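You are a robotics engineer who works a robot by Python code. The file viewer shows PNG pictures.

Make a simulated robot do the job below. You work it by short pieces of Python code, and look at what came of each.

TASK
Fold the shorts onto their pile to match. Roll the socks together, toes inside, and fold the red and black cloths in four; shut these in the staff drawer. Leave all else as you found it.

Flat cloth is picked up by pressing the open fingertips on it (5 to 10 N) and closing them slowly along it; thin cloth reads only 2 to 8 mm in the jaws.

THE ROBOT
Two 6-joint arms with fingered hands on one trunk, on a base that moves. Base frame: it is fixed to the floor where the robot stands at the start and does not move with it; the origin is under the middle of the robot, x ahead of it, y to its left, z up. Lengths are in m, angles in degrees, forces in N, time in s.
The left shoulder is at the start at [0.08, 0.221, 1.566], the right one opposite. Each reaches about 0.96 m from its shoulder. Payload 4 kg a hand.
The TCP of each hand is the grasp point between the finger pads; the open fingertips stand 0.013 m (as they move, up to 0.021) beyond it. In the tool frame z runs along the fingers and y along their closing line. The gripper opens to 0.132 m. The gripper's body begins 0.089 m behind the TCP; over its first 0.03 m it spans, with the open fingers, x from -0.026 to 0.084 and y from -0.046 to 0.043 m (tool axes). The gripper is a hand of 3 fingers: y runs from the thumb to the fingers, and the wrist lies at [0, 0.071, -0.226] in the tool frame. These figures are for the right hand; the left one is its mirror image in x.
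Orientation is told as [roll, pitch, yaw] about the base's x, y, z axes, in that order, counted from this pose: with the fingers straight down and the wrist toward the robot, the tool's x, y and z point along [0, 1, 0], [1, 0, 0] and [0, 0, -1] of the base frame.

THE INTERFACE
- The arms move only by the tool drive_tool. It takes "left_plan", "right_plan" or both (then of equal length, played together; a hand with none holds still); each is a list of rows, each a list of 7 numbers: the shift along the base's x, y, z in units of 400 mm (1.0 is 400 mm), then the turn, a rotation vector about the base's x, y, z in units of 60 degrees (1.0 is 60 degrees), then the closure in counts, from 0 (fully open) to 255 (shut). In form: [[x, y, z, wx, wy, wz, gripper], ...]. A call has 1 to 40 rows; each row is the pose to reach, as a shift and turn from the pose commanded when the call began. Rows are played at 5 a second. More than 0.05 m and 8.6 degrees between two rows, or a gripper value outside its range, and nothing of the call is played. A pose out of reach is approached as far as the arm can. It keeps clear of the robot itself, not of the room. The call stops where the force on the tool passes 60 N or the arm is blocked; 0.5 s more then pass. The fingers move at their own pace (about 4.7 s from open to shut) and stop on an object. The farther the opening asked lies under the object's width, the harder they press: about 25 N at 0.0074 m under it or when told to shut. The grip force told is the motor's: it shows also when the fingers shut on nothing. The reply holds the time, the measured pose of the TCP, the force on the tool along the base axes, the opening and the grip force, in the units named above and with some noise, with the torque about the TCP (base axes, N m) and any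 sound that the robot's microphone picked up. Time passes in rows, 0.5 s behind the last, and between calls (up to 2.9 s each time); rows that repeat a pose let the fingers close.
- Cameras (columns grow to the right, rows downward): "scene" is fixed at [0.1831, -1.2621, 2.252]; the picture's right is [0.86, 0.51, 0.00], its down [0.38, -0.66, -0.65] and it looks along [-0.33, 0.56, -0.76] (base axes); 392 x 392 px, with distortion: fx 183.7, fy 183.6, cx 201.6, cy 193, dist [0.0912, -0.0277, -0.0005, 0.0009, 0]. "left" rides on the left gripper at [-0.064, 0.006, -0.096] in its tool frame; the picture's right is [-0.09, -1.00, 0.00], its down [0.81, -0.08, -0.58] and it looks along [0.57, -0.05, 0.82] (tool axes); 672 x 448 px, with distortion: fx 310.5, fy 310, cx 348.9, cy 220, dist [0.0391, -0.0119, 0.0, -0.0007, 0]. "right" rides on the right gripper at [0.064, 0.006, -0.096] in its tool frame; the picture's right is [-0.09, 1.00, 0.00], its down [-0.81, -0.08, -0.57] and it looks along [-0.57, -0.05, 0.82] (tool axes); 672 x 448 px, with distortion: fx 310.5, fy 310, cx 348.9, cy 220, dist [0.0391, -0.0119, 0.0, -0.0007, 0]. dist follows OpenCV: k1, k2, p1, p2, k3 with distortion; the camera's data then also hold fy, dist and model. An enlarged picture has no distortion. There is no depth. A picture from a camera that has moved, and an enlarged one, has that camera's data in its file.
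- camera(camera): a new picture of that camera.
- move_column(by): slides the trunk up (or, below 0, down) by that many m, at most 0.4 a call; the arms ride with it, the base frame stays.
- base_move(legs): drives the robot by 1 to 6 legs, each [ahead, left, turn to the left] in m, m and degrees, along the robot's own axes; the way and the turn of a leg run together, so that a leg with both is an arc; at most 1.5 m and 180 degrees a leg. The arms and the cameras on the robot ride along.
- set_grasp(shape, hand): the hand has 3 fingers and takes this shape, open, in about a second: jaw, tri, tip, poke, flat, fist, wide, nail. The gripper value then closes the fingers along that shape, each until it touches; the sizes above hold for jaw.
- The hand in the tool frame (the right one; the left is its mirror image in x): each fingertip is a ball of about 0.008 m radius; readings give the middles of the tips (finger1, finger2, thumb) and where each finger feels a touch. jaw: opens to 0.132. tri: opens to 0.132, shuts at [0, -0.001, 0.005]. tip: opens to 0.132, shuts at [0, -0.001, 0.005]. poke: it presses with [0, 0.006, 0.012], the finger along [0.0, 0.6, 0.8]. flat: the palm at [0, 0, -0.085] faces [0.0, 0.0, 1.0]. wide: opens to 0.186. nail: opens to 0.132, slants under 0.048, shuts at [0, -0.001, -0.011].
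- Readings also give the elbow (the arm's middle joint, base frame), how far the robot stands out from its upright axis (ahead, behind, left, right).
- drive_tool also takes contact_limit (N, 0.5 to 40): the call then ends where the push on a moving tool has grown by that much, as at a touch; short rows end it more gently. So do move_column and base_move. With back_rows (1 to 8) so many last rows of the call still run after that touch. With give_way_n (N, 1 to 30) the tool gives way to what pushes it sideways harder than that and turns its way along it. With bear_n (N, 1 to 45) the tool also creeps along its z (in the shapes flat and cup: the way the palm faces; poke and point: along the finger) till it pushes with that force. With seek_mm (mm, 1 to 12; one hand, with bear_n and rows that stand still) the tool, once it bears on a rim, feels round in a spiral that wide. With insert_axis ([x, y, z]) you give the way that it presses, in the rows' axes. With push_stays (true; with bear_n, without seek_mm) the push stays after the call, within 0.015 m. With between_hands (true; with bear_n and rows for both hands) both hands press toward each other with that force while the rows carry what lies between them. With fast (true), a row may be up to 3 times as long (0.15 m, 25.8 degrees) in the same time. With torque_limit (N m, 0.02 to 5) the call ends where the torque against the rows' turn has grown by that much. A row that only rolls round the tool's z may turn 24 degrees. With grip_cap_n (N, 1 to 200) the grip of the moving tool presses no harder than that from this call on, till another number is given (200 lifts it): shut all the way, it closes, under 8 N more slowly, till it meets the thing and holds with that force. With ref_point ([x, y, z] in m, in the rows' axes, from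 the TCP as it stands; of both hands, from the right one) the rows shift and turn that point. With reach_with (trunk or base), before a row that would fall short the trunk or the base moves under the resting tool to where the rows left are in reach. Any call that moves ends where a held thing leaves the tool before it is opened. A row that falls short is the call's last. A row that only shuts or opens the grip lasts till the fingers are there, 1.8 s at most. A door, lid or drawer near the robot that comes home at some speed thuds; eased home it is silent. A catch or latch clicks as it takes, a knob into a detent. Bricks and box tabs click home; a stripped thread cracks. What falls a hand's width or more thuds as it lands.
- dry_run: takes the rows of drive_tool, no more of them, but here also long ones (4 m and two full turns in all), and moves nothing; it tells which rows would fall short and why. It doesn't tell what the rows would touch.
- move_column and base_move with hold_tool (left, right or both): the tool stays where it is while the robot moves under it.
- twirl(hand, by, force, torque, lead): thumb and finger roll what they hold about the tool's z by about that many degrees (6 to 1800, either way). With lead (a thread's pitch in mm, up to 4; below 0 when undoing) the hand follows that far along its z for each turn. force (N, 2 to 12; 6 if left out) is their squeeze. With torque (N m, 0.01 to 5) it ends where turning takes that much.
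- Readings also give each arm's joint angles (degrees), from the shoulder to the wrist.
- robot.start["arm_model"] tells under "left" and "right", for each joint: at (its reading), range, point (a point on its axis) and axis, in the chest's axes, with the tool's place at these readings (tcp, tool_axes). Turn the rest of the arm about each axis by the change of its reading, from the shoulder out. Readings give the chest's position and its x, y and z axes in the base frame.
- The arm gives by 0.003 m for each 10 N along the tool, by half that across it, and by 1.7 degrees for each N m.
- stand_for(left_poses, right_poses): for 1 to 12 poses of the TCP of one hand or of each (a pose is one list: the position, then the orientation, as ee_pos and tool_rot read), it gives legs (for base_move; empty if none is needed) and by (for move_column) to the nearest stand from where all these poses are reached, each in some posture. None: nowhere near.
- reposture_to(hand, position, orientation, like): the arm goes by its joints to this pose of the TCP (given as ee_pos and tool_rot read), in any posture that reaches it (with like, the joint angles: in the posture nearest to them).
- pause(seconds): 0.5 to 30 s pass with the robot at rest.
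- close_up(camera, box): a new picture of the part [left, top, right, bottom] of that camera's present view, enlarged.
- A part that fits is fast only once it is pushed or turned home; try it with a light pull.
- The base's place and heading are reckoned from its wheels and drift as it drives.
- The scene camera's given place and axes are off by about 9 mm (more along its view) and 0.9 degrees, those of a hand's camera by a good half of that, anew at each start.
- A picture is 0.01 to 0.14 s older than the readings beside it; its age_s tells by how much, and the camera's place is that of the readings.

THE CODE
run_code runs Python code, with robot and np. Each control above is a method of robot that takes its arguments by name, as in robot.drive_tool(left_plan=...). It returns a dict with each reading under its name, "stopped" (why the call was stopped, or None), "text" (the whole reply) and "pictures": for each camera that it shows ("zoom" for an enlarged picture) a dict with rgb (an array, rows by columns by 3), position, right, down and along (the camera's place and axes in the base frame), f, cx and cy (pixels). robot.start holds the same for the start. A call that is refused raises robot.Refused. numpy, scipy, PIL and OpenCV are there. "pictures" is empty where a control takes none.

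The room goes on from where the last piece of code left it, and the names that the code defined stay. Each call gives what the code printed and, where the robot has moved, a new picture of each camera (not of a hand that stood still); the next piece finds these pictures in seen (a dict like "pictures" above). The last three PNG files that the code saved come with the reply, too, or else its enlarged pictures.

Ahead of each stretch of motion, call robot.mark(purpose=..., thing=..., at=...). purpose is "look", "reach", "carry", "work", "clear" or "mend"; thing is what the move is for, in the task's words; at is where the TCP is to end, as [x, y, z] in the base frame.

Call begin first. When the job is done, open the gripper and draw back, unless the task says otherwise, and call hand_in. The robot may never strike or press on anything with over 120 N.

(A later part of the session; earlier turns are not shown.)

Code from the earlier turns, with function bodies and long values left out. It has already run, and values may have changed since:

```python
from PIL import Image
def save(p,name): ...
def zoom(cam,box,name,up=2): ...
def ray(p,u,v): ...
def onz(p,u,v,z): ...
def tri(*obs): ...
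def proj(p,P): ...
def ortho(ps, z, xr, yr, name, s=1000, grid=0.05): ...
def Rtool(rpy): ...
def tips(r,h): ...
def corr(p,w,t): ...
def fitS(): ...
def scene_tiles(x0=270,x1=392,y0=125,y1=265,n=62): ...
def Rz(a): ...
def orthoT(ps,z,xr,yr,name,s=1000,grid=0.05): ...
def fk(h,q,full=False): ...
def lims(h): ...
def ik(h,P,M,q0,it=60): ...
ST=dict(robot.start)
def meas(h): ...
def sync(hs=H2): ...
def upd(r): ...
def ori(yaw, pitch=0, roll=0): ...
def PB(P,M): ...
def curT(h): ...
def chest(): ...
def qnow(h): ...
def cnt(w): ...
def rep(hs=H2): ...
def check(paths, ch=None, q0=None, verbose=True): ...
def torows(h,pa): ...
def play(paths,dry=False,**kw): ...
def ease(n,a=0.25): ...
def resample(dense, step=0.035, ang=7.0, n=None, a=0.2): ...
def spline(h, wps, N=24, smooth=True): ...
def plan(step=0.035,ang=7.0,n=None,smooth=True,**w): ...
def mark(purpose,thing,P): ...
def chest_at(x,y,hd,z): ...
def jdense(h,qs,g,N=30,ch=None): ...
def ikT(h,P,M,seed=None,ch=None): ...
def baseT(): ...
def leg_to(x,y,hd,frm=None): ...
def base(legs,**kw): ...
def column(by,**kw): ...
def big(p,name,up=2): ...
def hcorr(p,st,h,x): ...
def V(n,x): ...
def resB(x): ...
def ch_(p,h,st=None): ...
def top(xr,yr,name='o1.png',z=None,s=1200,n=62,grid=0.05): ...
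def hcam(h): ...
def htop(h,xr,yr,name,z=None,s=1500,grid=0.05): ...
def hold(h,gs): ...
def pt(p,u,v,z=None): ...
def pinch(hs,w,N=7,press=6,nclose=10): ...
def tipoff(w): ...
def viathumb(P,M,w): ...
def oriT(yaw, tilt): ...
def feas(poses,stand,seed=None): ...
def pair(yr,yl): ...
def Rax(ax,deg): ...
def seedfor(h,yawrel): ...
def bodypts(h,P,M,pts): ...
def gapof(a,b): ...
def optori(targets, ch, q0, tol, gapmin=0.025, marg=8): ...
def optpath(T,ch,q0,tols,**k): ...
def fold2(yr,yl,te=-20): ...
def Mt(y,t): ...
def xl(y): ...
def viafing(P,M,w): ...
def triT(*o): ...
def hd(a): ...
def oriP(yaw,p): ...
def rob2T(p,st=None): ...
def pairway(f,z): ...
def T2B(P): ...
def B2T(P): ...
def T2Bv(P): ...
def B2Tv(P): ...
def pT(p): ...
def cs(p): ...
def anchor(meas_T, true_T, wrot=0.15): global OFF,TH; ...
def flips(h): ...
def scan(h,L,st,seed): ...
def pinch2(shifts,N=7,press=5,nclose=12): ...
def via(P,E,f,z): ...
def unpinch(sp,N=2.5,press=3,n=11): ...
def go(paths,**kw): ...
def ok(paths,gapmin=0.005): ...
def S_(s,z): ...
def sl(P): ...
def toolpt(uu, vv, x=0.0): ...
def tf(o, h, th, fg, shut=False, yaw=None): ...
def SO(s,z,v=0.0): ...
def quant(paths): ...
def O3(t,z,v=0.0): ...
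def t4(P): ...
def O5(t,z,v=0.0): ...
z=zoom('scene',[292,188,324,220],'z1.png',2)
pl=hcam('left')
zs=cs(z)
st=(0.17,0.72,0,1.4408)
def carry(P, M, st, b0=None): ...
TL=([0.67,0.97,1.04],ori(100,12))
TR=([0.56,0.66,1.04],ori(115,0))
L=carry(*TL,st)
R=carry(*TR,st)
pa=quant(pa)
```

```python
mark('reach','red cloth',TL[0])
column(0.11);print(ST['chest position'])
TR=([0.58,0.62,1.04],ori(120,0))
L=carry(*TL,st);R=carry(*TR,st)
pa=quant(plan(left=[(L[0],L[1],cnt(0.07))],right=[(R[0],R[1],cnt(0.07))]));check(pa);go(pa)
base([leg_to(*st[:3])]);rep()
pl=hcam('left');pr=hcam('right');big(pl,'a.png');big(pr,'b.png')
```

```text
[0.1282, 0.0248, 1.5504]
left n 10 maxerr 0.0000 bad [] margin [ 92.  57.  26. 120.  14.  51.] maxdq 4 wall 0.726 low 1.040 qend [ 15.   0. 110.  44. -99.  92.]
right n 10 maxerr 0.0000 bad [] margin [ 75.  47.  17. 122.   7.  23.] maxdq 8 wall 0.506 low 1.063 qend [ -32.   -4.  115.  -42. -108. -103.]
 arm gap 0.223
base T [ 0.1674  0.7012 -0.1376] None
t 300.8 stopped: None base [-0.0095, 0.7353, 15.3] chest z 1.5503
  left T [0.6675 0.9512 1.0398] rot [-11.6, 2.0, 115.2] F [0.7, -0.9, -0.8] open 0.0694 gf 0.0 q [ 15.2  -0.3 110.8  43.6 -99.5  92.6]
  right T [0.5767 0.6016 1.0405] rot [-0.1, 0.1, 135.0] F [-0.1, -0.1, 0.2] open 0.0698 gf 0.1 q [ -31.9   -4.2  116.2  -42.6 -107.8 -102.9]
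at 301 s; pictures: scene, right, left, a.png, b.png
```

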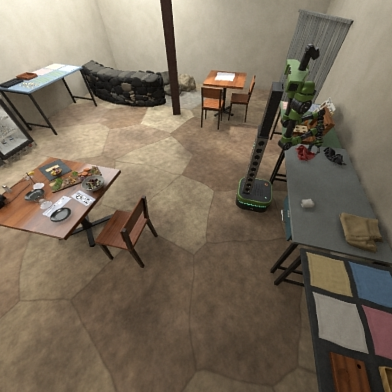

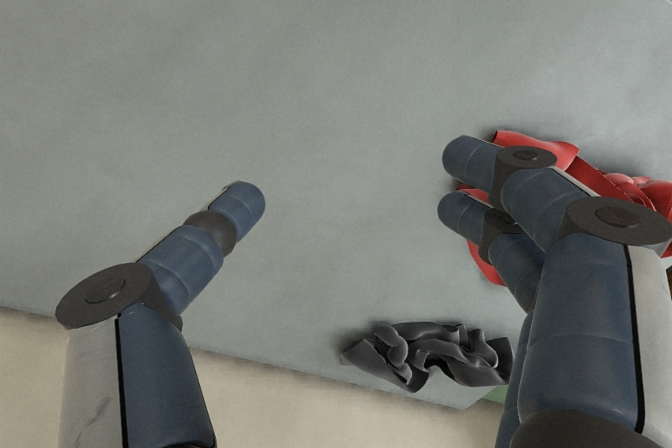

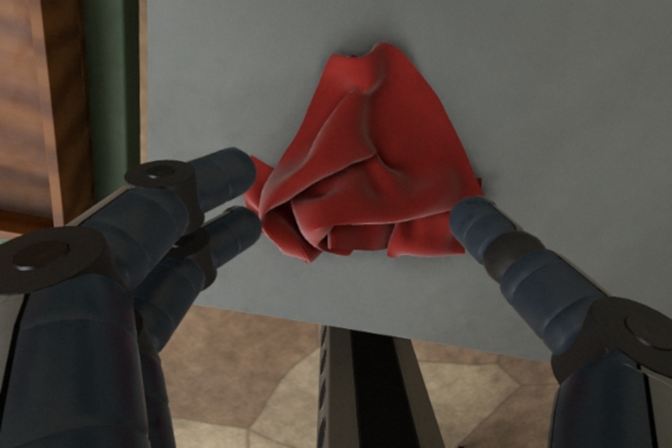

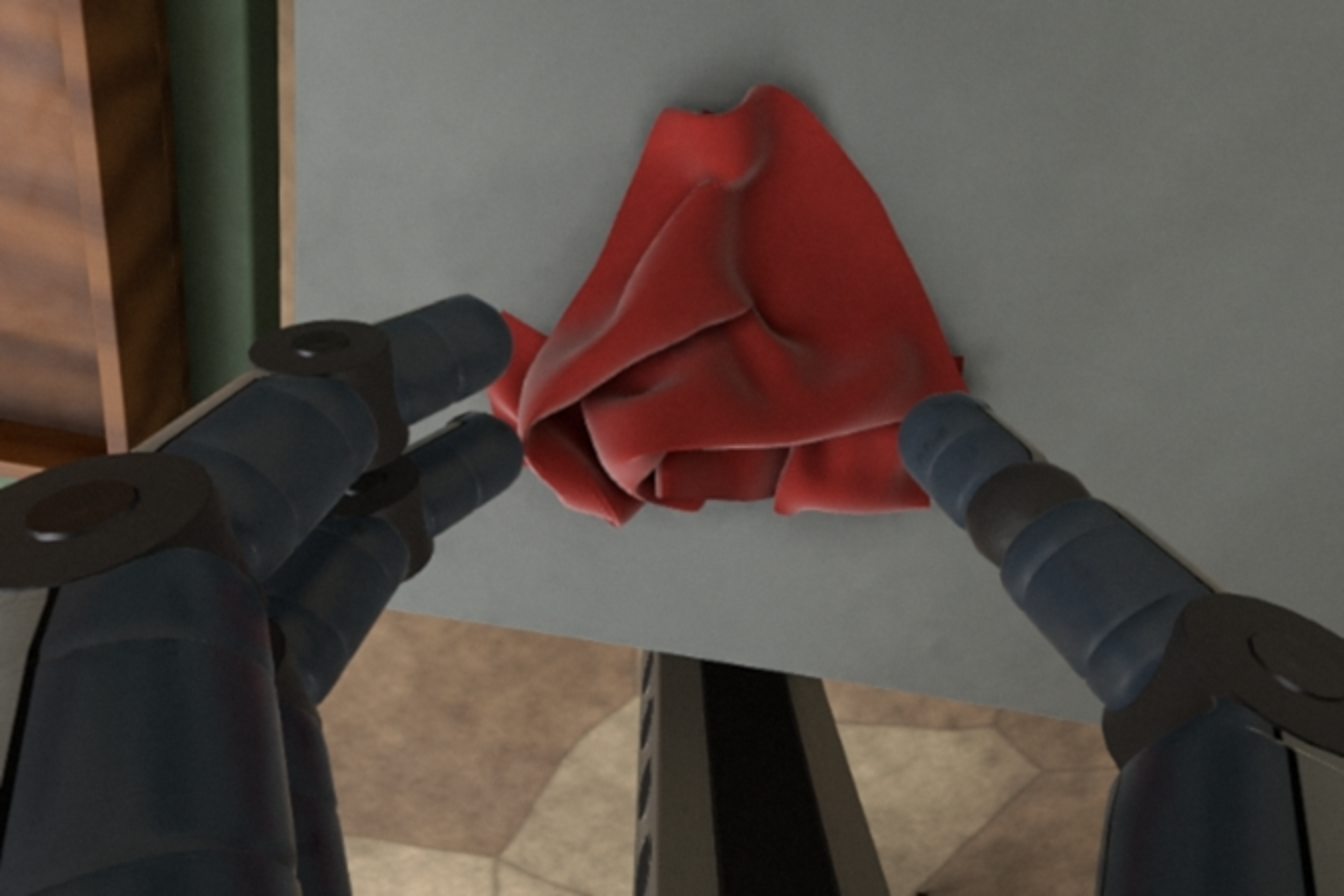

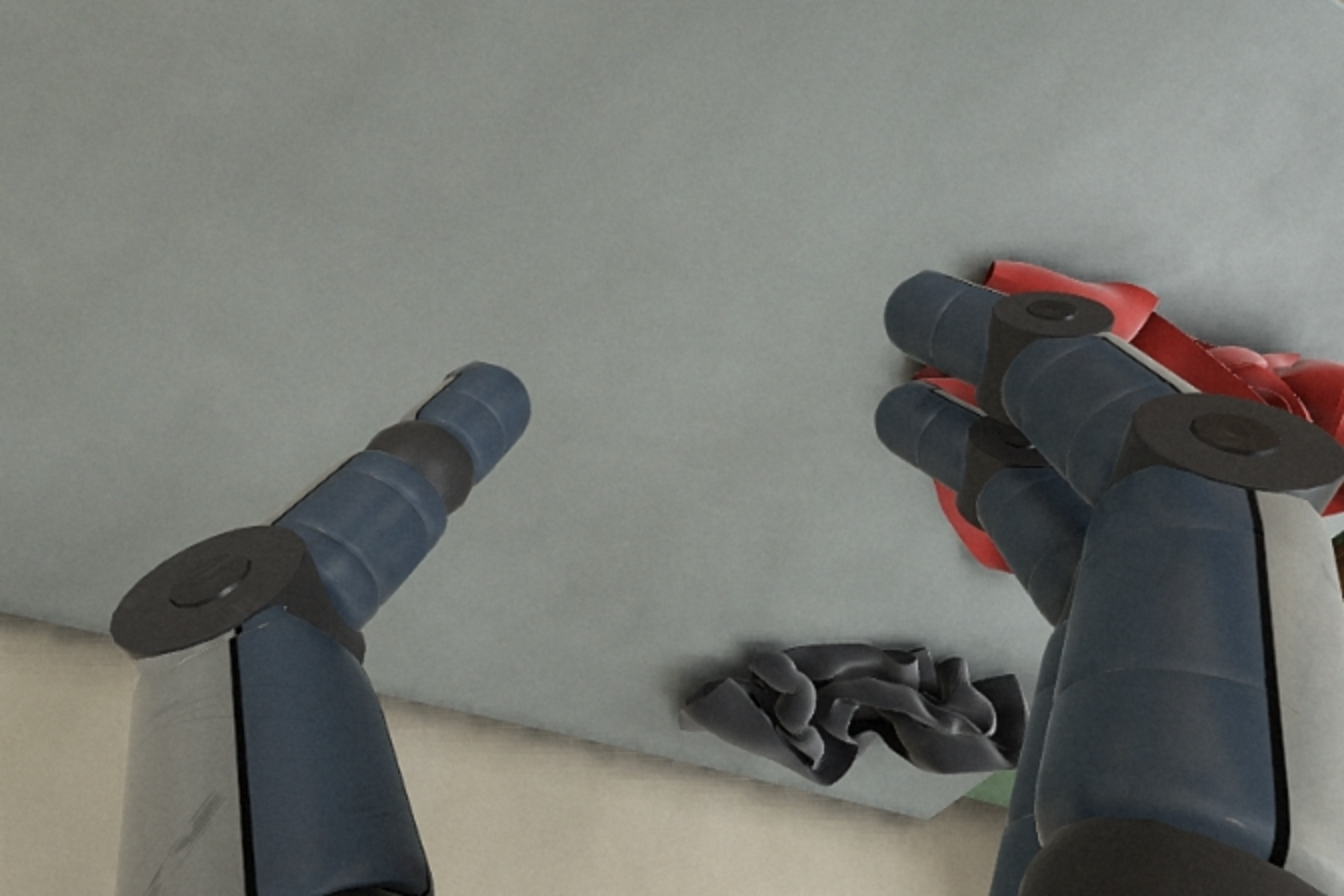

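```python
zl=zoom('left',[230,120,440,280],'a.png',2)
zl_b=zoom('left',[340,130,520,280],'b.png',2)
z1=zoom('scene',[291,137,323,169],'z1.png',2)
```

```text
at 301 s; pictures: a.png, b.png, z1.png
```

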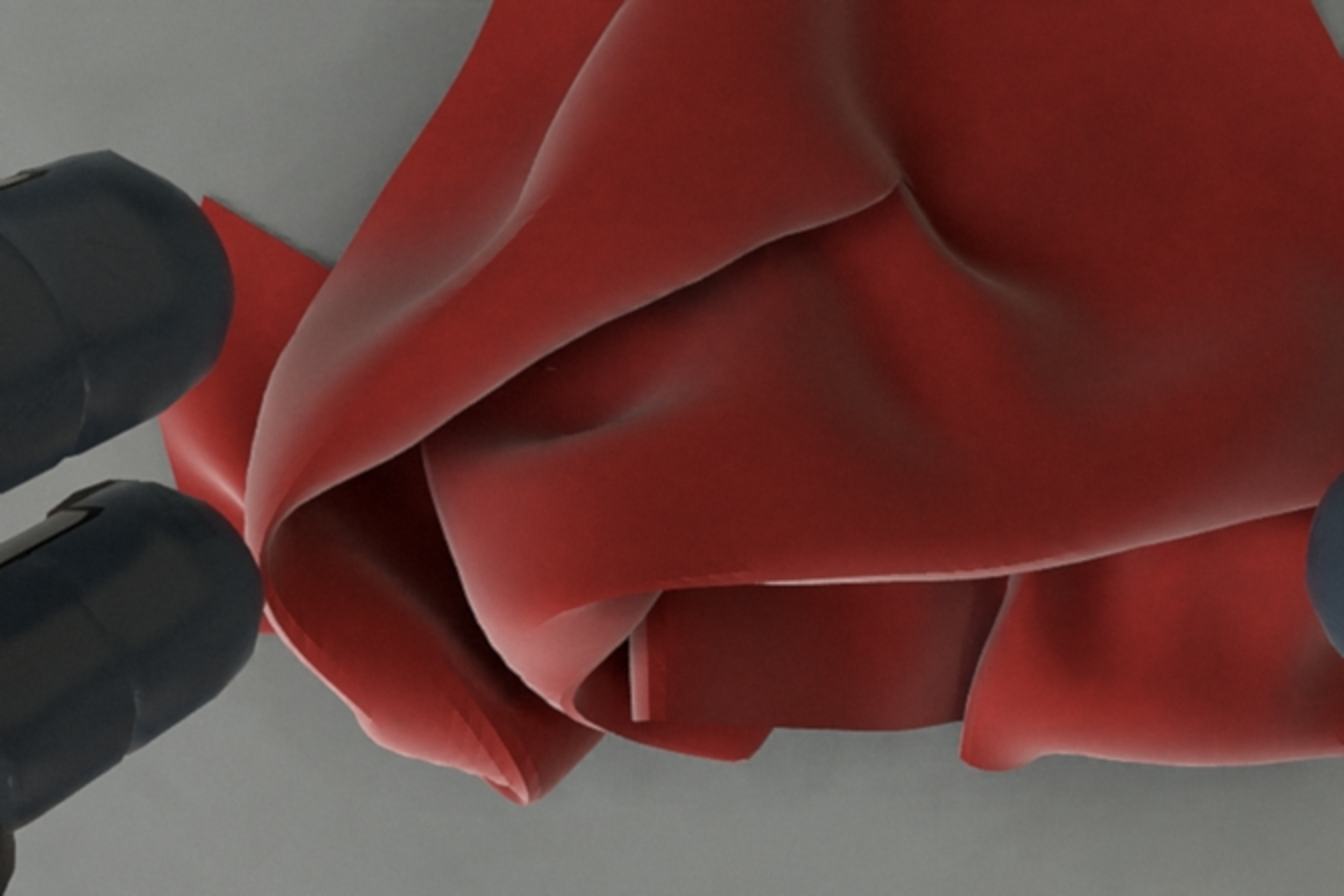

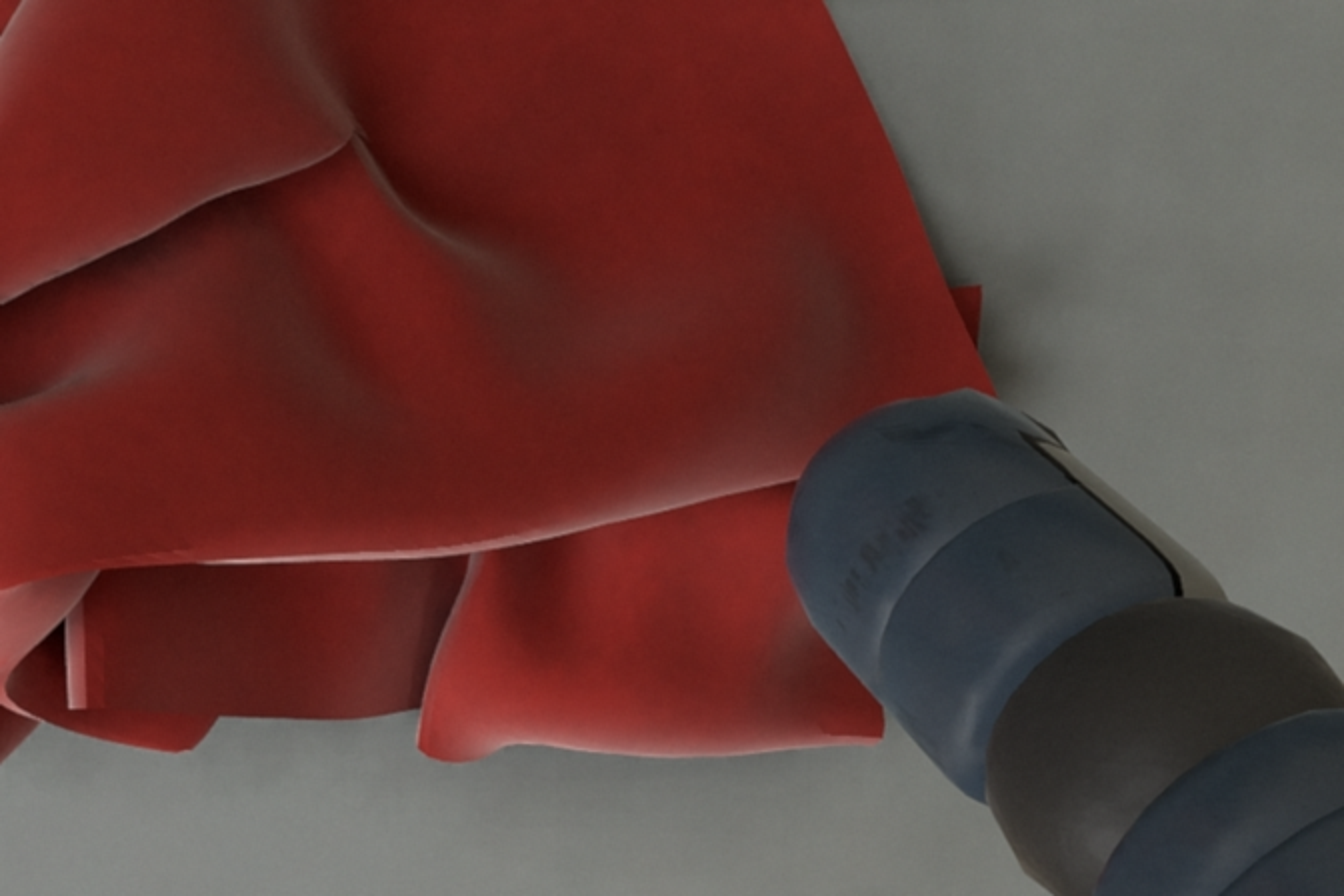

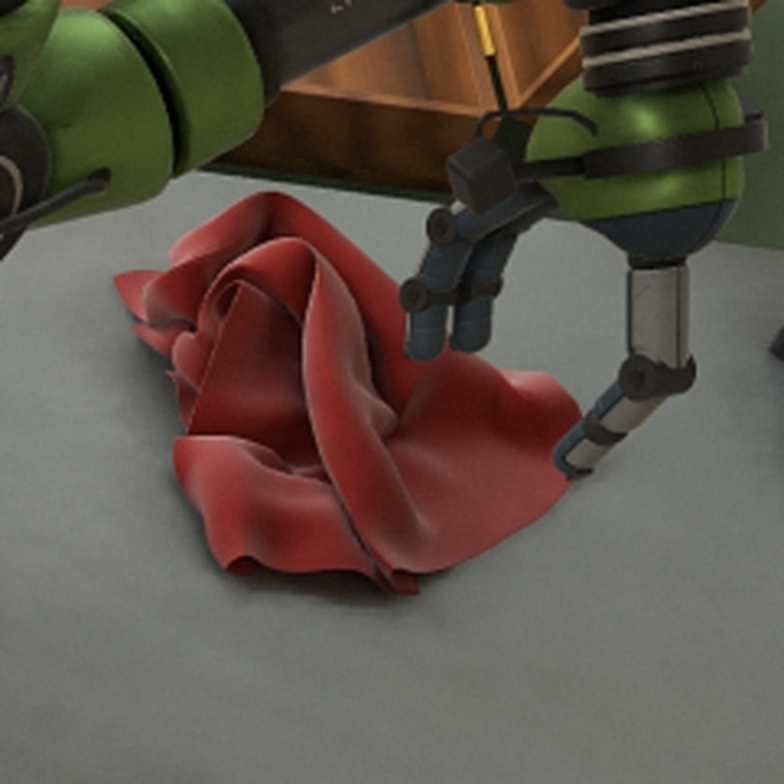

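```python
orthoT(pl,0.806,(0.45,0.85),(0.70,1.18),'o1.png',2000,0.05)
zr=zoom('right',[440,110,672,265],'b.png',2)
zs=cs(z1)
print('C1',pt(pl,505/2,311/2,0.803),'C2',pt(pl,963/2,357/2,0.803),pt(zs,418,594,0.803))
print('C3',pt(zs,113,277,0.803),pt(zs,113,277,0.82),'C4',triT((zs,225,572),(pl,930/2,507/2)))
z2=zoom('scene',[290,145,306,161],'z2.png',2)
```

```text
C1 [0.6161 1.0336 0.803 ] C2 [0.6537 0.7794 0.803 ] [0.6607 0.7821 0.803 ]
C3 [0.535  1.0223 0.803 ] [0.5268 0.9956 0.82  ] C4 (array([0.5632, 0.7635, 0.8131]), [0.0014, 0.0014])
at 301 s; pictures: o1.png, b.png, z2.png
```

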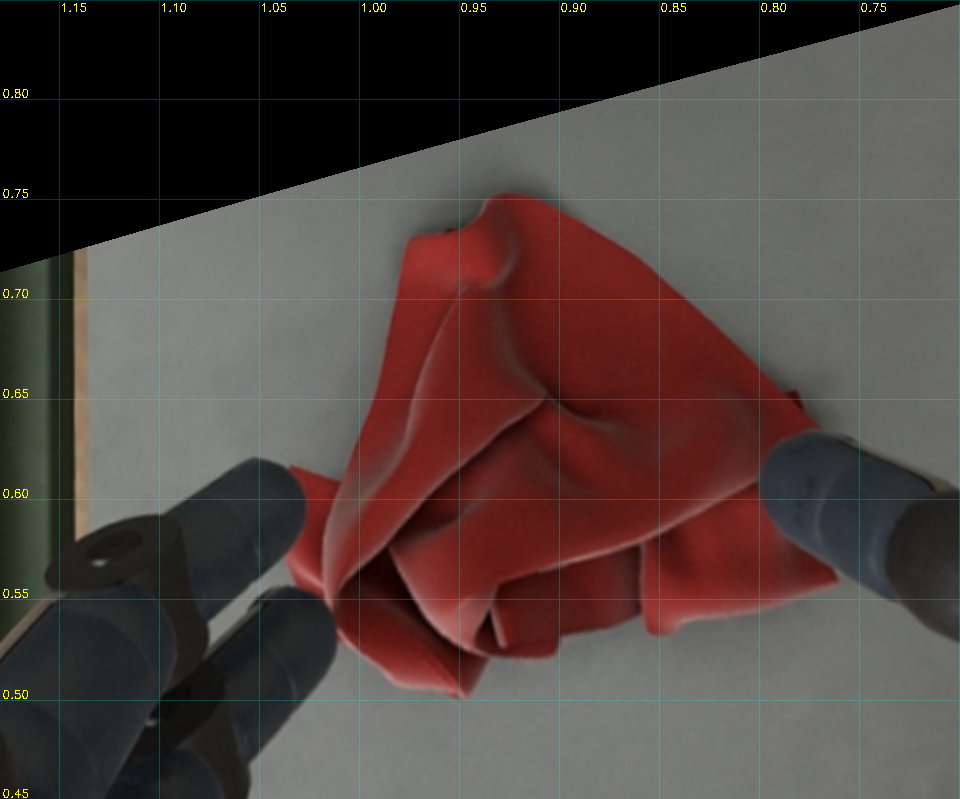

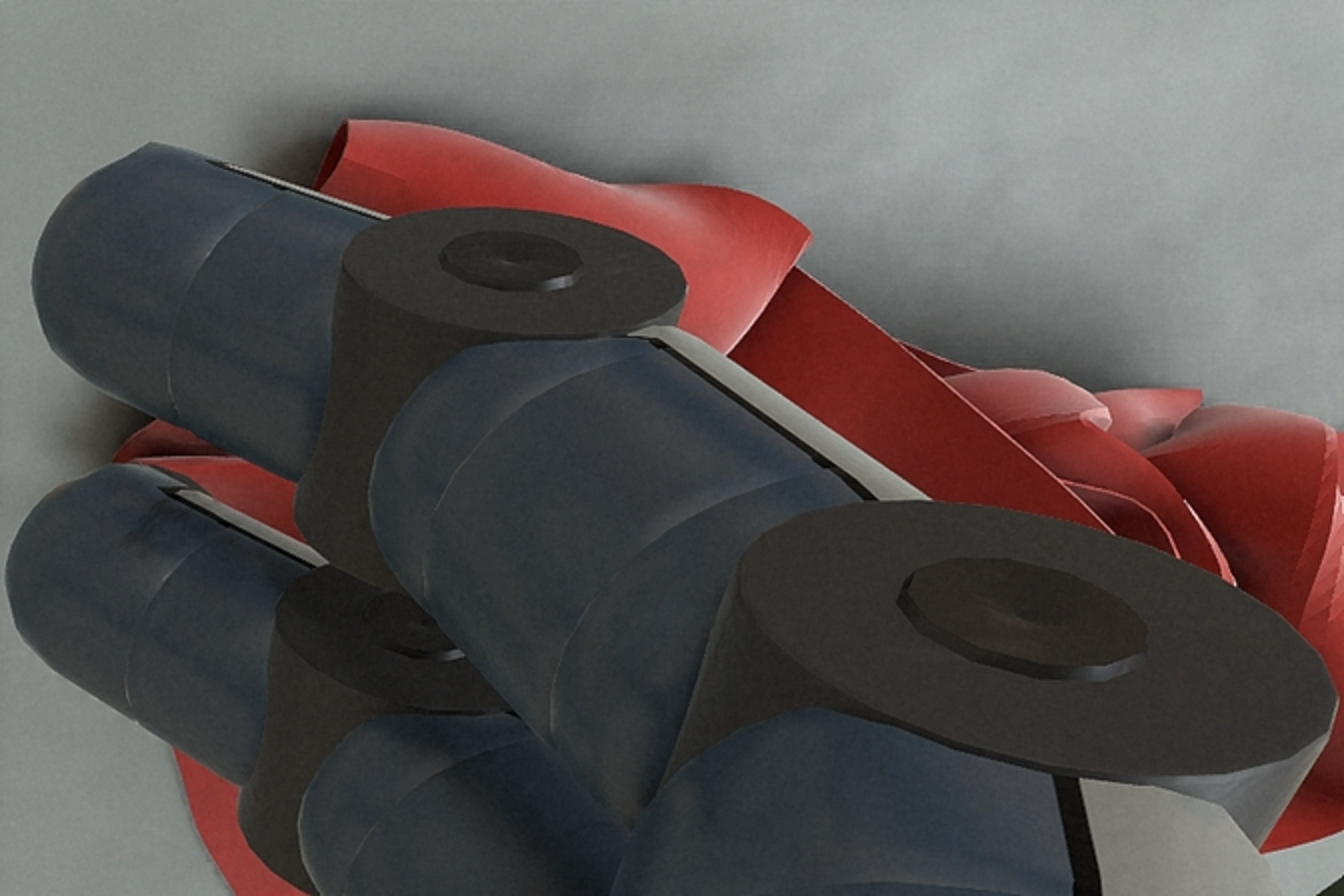

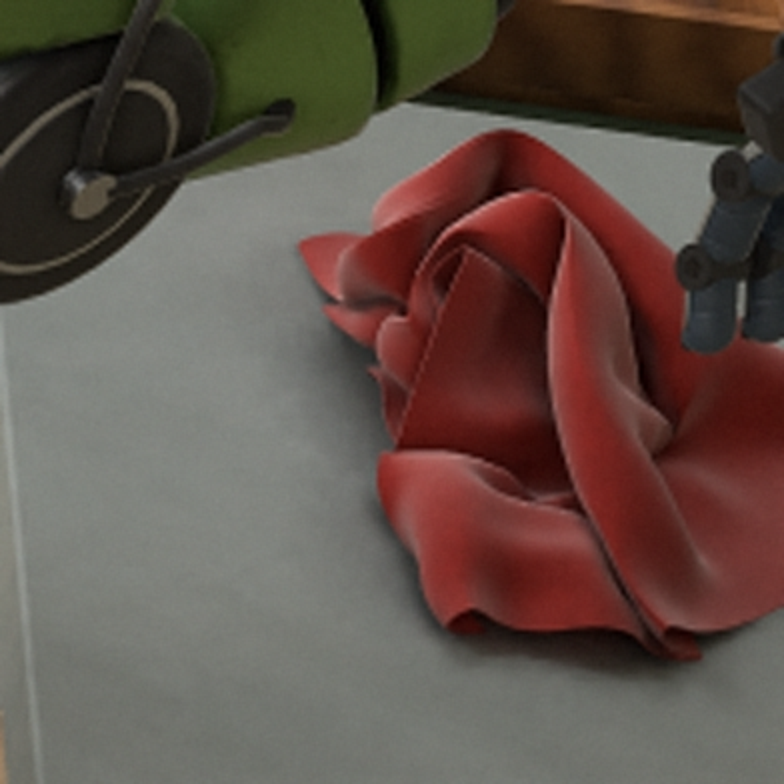

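```python
anchor([[0.6537,0.7794]],[[0.6607,0.7821]])
print(baseT());st=(*baseT(),ST['chest position'][2])
ys=[-20,0,20,40,60,140,150,160,170,180,190]
for z_ in (0.815,0.88):
  print([ (y,scan('left',[([0.595,1.025,z_],ori(y))],st,seedfor('left',y-16) if y<100 else np.array([20,0,100,20,-80,y-16.]))[0]) for y in ys])
q=ikT('left',[0.595,1.025,0.88],ori(170),np.array([20,0,100,20,-80,150.]));print(q)
```

```text
anchor: turn 0.00 shift [-0.007  -0.0027] res 0.0
(np.float64(0.17441117705268475), np.float64(0.70393048855408), np.float64(-0.1375806813843834))
[(-20, 9), (0, 5), (20, 5), (40, 6), (60, 11), (140, 52), (150, 59), (160, 54), (170, 41), (180, 25), (190, 5)]
[(-20, -13), (0, -37), (20, -44), (40, -30), (60, -1), (140, 43), (150, 50), (160, 47), (170, 34), (180, 19), (190, 3)]
[ 22.41821924 -12.82640761  97.2845305   25.70484559 -52.04711925
 137.69593179]
at 301 s; pictures: none, as the robot has not moved
```

```python
mark('reach','red cloth (first corner)',[0.592,1.025,0.815])
pa=quant(plan(left=[([0.596,1.040,0.905],ori(178),cnt(0.036))],ang=8));check(pa);go(pa)
rep(['left']);pl=hcam('left');big(pl,'a.png')
orthoT(pl,0.804,(0.48,0.70),(0.94,1.10),'o1.png',4500,0.02)
```

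```text
left n 12 maxerr 0.0000 bad [] margin [ 84.  53.  37. 121.  18.  24.] maxdq 6 wall 0.731 low 0.928 qend [ 23. -13. 102.  20. -53. 148.]
t 303.7 stopped: None base [-0.0095, 0.7353, 15.2] chest z 1.5503
  left T [0.596  1.0395 0.9052] rot [-0.2, 0.1, -166.7] F [0.2, 0.2, 0.4] open 0.0354 gf 0.0 q [ 23.4 -13.6 102.3  19.9 -53.1 147.7]
at 304 s; pictures: scene, left, a.png, o1.png
```

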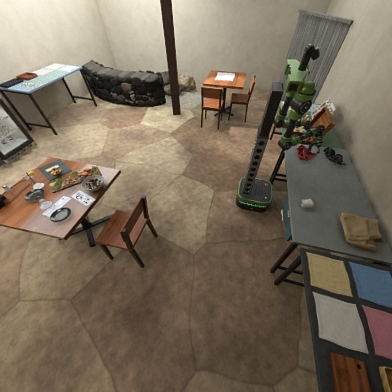

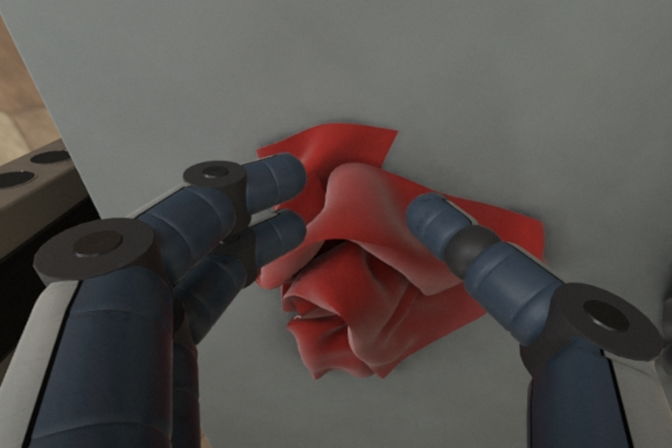

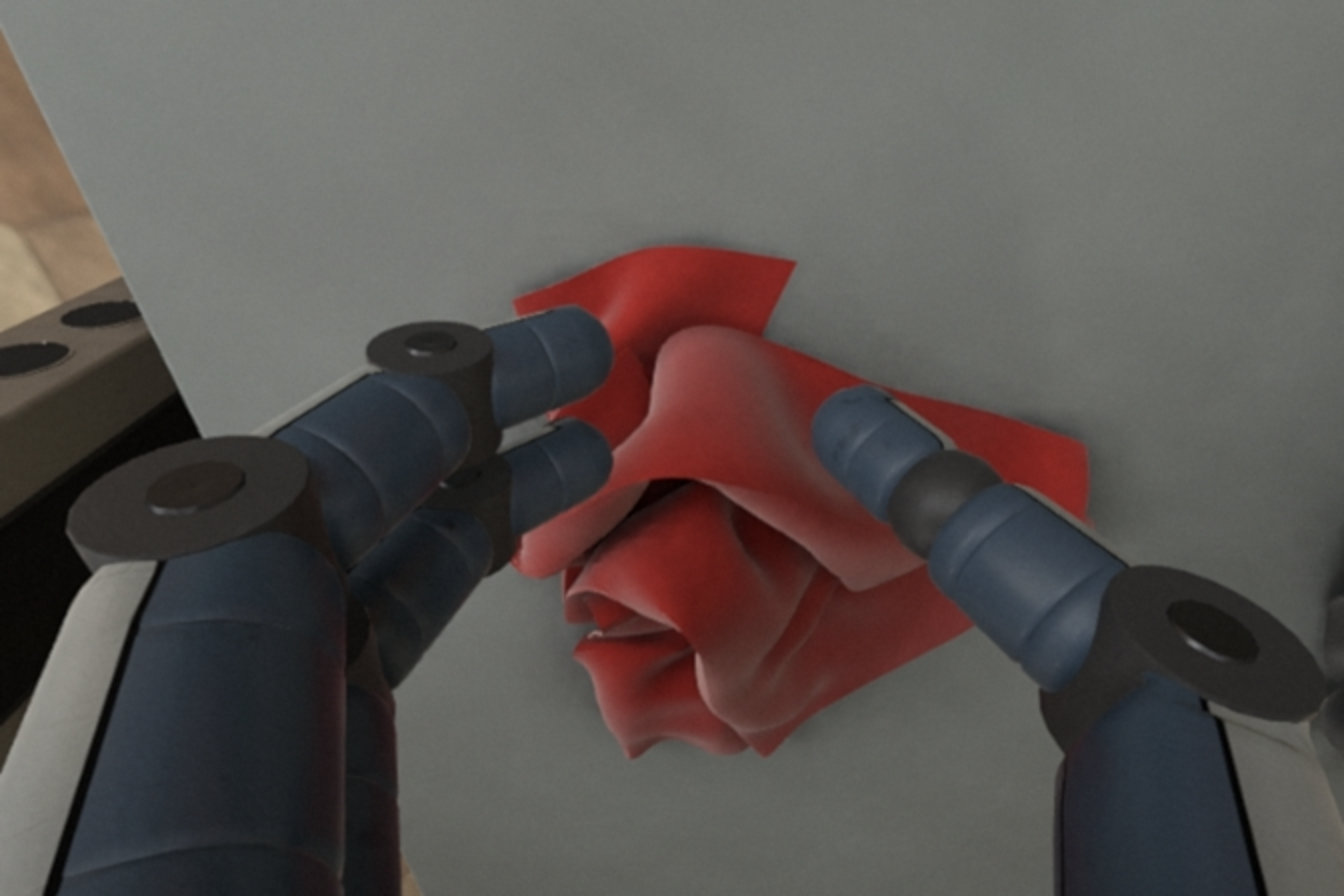

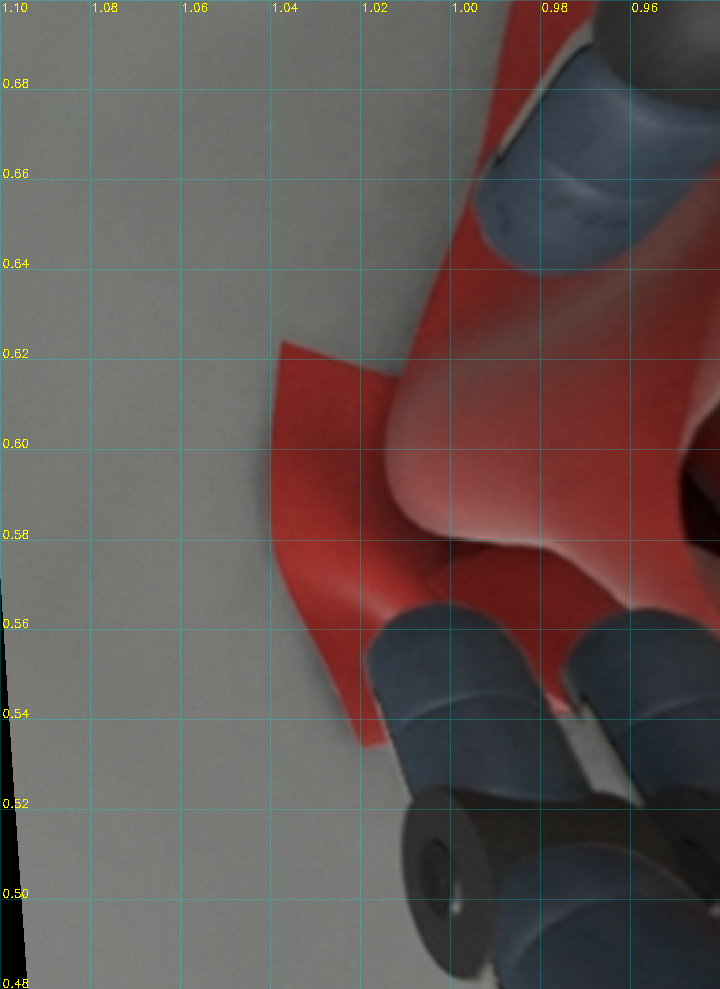

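```python
def enh(p,name,up=2,gain=None):
    a=p['rgb'].astype(np.float32);import cv2
    g=a.mean(2);b=cv2.GaussianBlur(g,(0,0),12);d=cv2.GaussianBlur(g,(0,0),1.2)-b
    o=np.clip(a*(gain or 1.4)+d[...,None]*3,0,255).astype(np.uint8)
    im=Image.fromarray(o);im.resize((im.width*up,im.height*up),Image.BICUBIC).save(name)
zl=zoom('left',[250,110,410,215],'a.png',2);enh(zl,'a.png')
zl=zoom('left',[240,230,420,390],'b.png',2);enh(zl,'b.png')
```

```text
at 304 s; pictures: a.png, b.png
```

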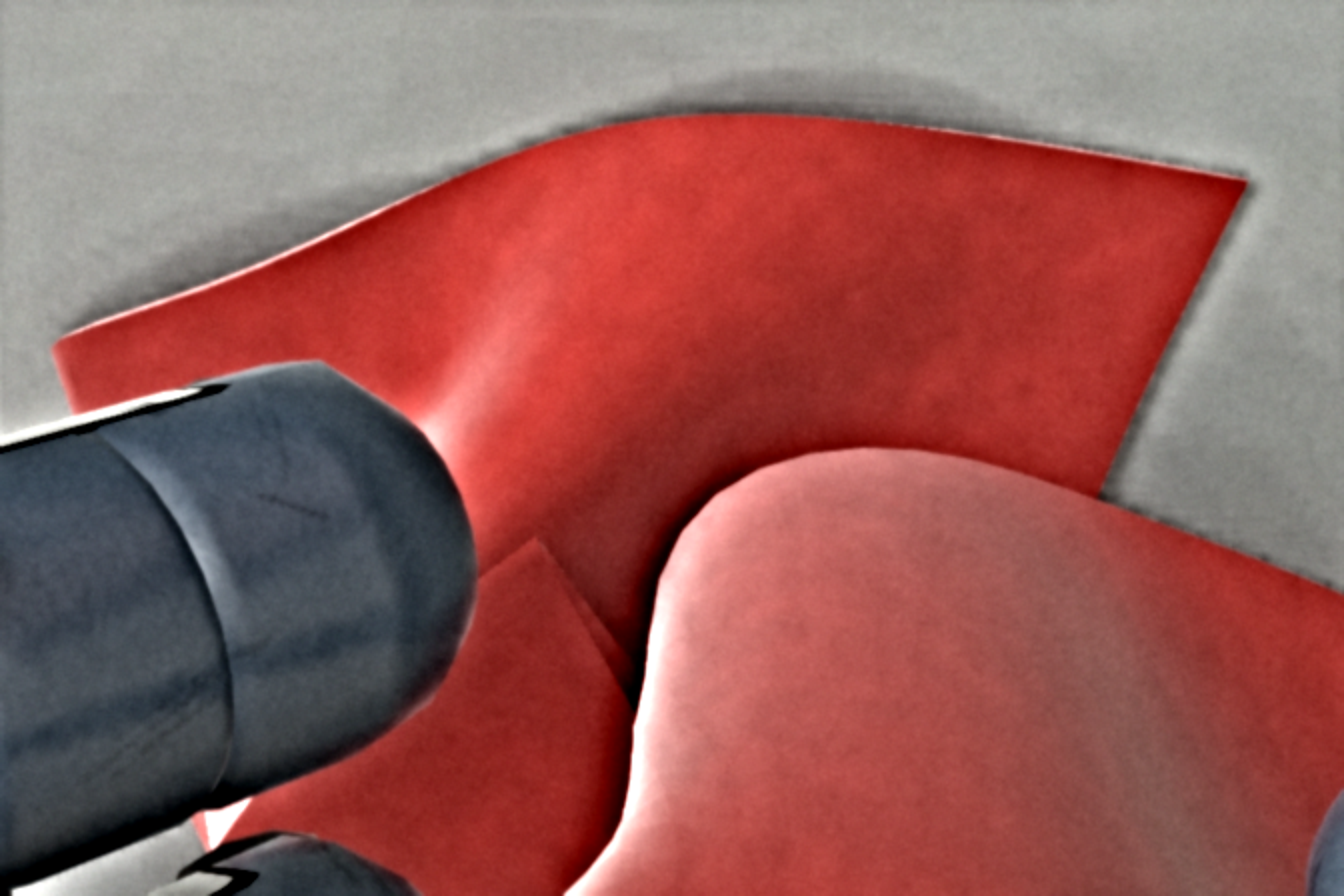

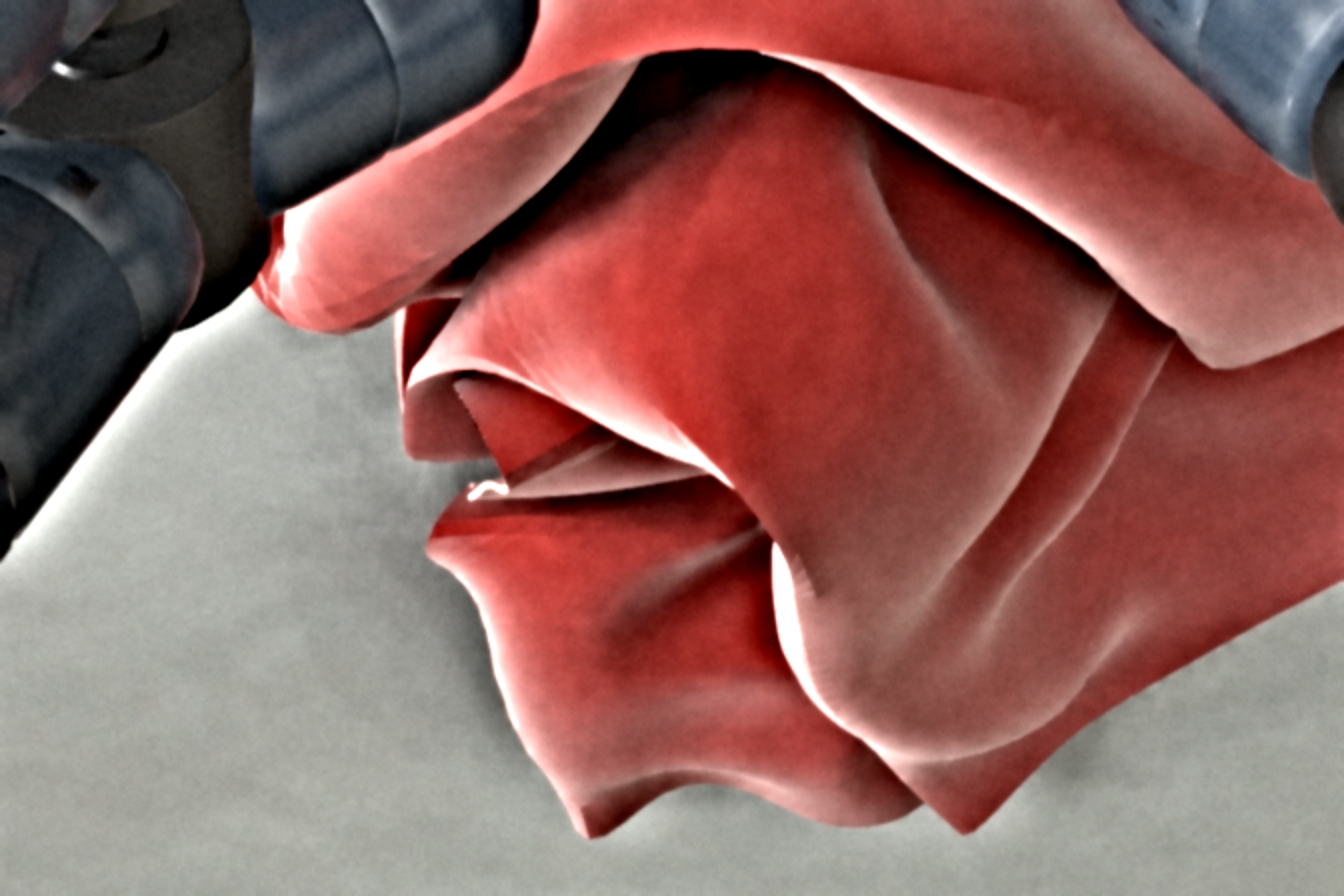

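```python
pa=plan(left=[([0.589,1.031,0.85],oriT(184,-1.5),None),([0.5885,1.0268,0.819],oriT(185,-1.5),None)],step=0.022);check(pa);go(pa)
r=pinch2({'left':hd(185)*0.0175},N=8,press=4,nclose=10)
print([B2T(t).round(4) for t in tips(ST,'left')])
pl=hcam('left');big(pl,'a.png')
```

```text
left n 5 maxerr 0.0000 bad [] margin [ 84.  53.  48. 145.  64.  15.] maxdq 4 wall 0.659 low 0.843 qend [ 20. -11.  85.  15. -38. 157.]
t 308.6 stopped: None base [-0.0095, 0.7353, 15.2] chest z 1.5504
  left T [0.5728 1.0251 0.8122] rot [-0.1, -1.3, -159.4] F [2.4, 1.7, 7.6] open 0.0101 gf 24.9 q [ 20.5 -13.4  86.2  16.  -36.1 155. ]
[[[-0.012, 0.0065, 0.0019], [0.012, 0.0052, 0.0018], [0.0006, -0.0057, 0.0002]]]
[array([0.5652, 1.0364, 0.8105]), array([0.5686, 1.0127, 0.8105]), array([0.5785, 1.025 , 0.8119])]
at 309 s; pictures: scene, left, a.png
```

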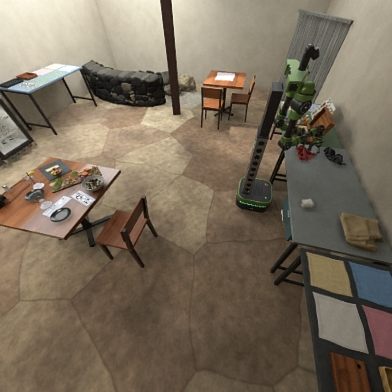

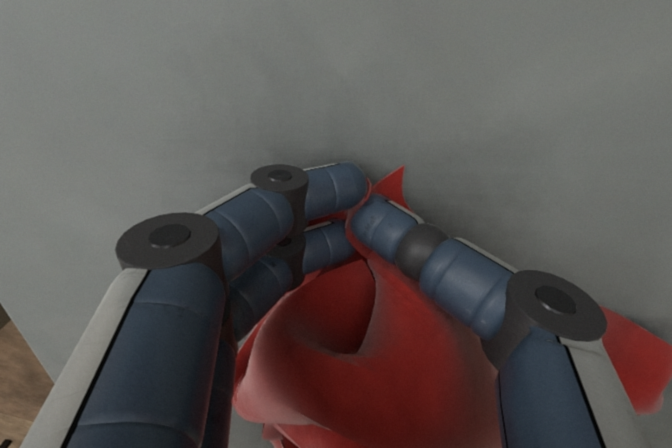

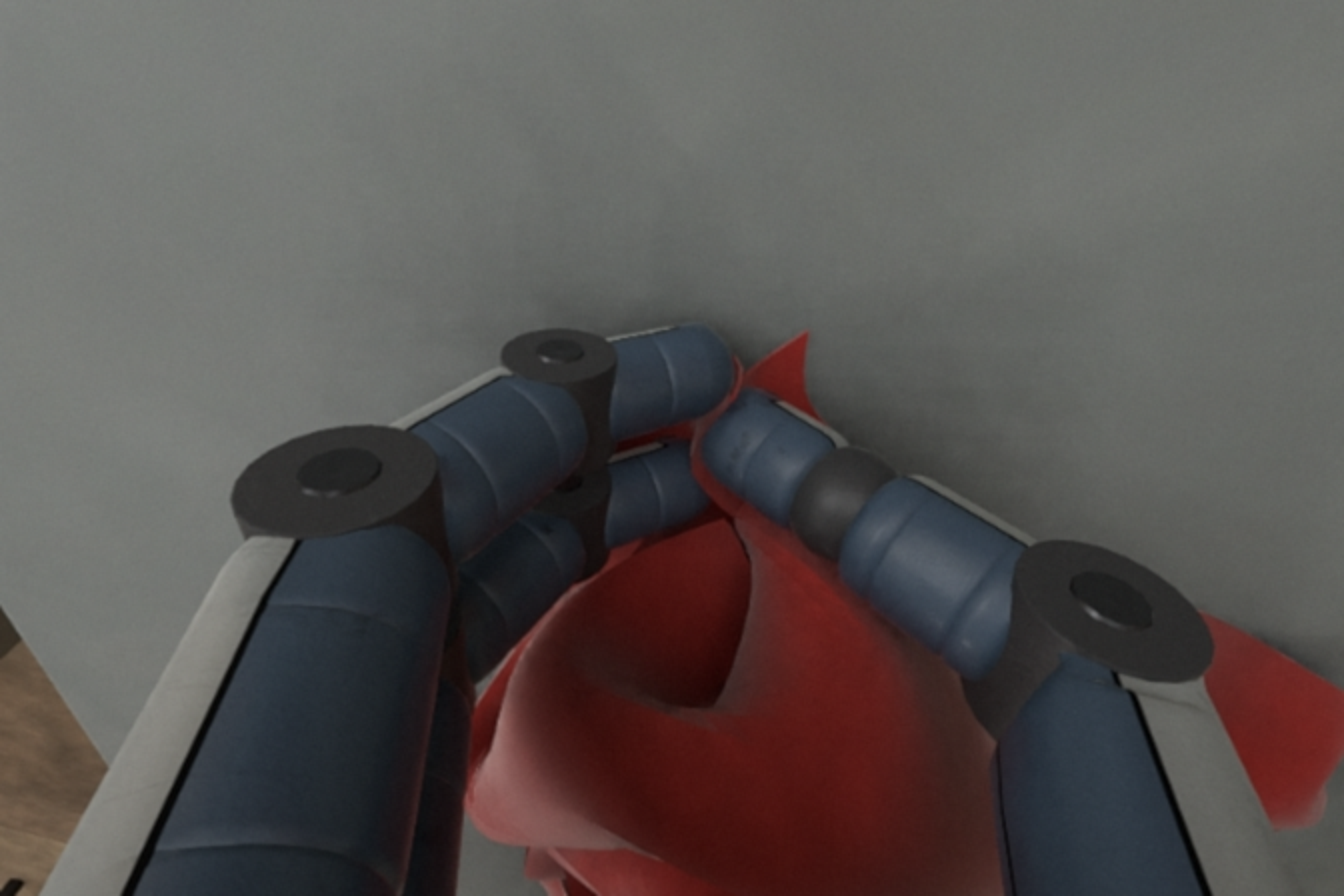

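```python
st=(*baseT(),ST['chest position'][2]);q0=qnow('left')
for P in ([0.64,0.80,1.30],[0.72,0.80,1.30],[0.72,0.78,1.40]):
  print(P)
  for pit in (0,20,40,60,80):
    print('  pitch',pit,[(y,scan('left',[(P,ori(y,pit))],st,np.array([-10,20,110,20,-60,y-10.]))[0]) for y in (90,110,130,150,165,180)])
```

```text
[0.64, 0.8, 1.3]
  pitch 0 [(90, -86), (110, -56), (130, -35), (150, -26), (165, -43), (180, -70)]
  pitch 20 [(90, -40), (110, 1), (130, 0), (150, -3), (165, -26), (180, -69)]
  pitch 40 [(90, -22), (110, -38), (130, -49), (150, -49), (165, -56), (180, -106)]
  pitch 60 [(90, -57), (110, -52), (130, -39), (150, -21), (165, -112), (180, -189)]
  pitch 80 [(90, -7), (110, 2), (130, 5), (150, 8), (165, -292), (180, -320)]
[0.72, 0.8, 1.3]
  pitch 0 [(90, -61), (110, -24), (130, 0), (150, 1), (165, -30), (180, -64)]
  pitch 20 [(90, -14), (110, 6), (130, 14), (150, 7), (165, -20), (180, -67)]
  pitch 40 [(90, 10), (110, 8), (130, 6), (150, 6), (165, -22), (180, -90)]
  pitch 60 [(90, 5), (110, 5), (130, 6), (150, 7), (165, -62), (180, -162)]
  pitch 80 [(90, 8), (110, 11), (130, 13), (150, 16), (165, 18), (180, -326)]
[0.72, 0.78, 1.4]
  pitch 0 [(90, -91), (110, -69), (130, -56), (150, -53), (165, -61), (180, -76)]
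  pitch 20 [(90, -65), (110, -25), (130, 0), (150, 4), (165, -16), (180, -51)]
  pitch 40 [(90, -6), (110, 6), (130, 4), (150, 3), (165, -9), (180, -61)]
  pitch 60 [(90, 1), (110, 0), (130, -2), (150, 0), (165, -24), (180, -100)]
  pitch 80 [(90, 0), (110, 1), (130, 3), (150, 5), (165, -118), (180, -214)]
at 309 s; pictures: none, as the robot has not moved
```

```python
mark('carry','red cloth',[0.62,0.70,1.30])
w=[([0.580,1.028,0.87],oriT(183,0),255),([0.62,0.99,1.02],ori(165,8),255),([0.69,0.90,1.19],ori(142,18),255),([0.745,0.84,1.30],ori(130,24),255)]
pa=plan(left=w,step=0.035,ang=7);check(pa)
S1=(0.04,0.56,0);print(leg_to(*S1))
go(pa);rep(['left'])
z1=zoom('scene',[275,95,345,175],'z1.png',2)
pr=hcam('right');big(pr,'b.png');pl=hcam('left');big(pl,'a.png')
```

```text
left n 20 maxerr 0.0000 bad [] margin [ 85.  49.  13. 138.  19.  18.] maxdq 6 wall 0.772 low 0.847 qend [ -5.  19. 132.  26. -96. 144.]
[-0.13411257589134915, -0.14420895467546652, 0.23758068138438482]
t 313.1 stopped: None base [-0.0095, 0.7353, 15.2] chest z 1.5503
  left T [0.7431 0.8394 1.2953] rot [-18.6, 15.0, 142.8] F [1.6, -1.4, -1.1] open 0.0059 gf 25.4 q [ -5.2  17.9 132.7  25.5 -96.2 144. ]
at 314 s; pictures: scene, left, z1.png, b.png, a.png
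```

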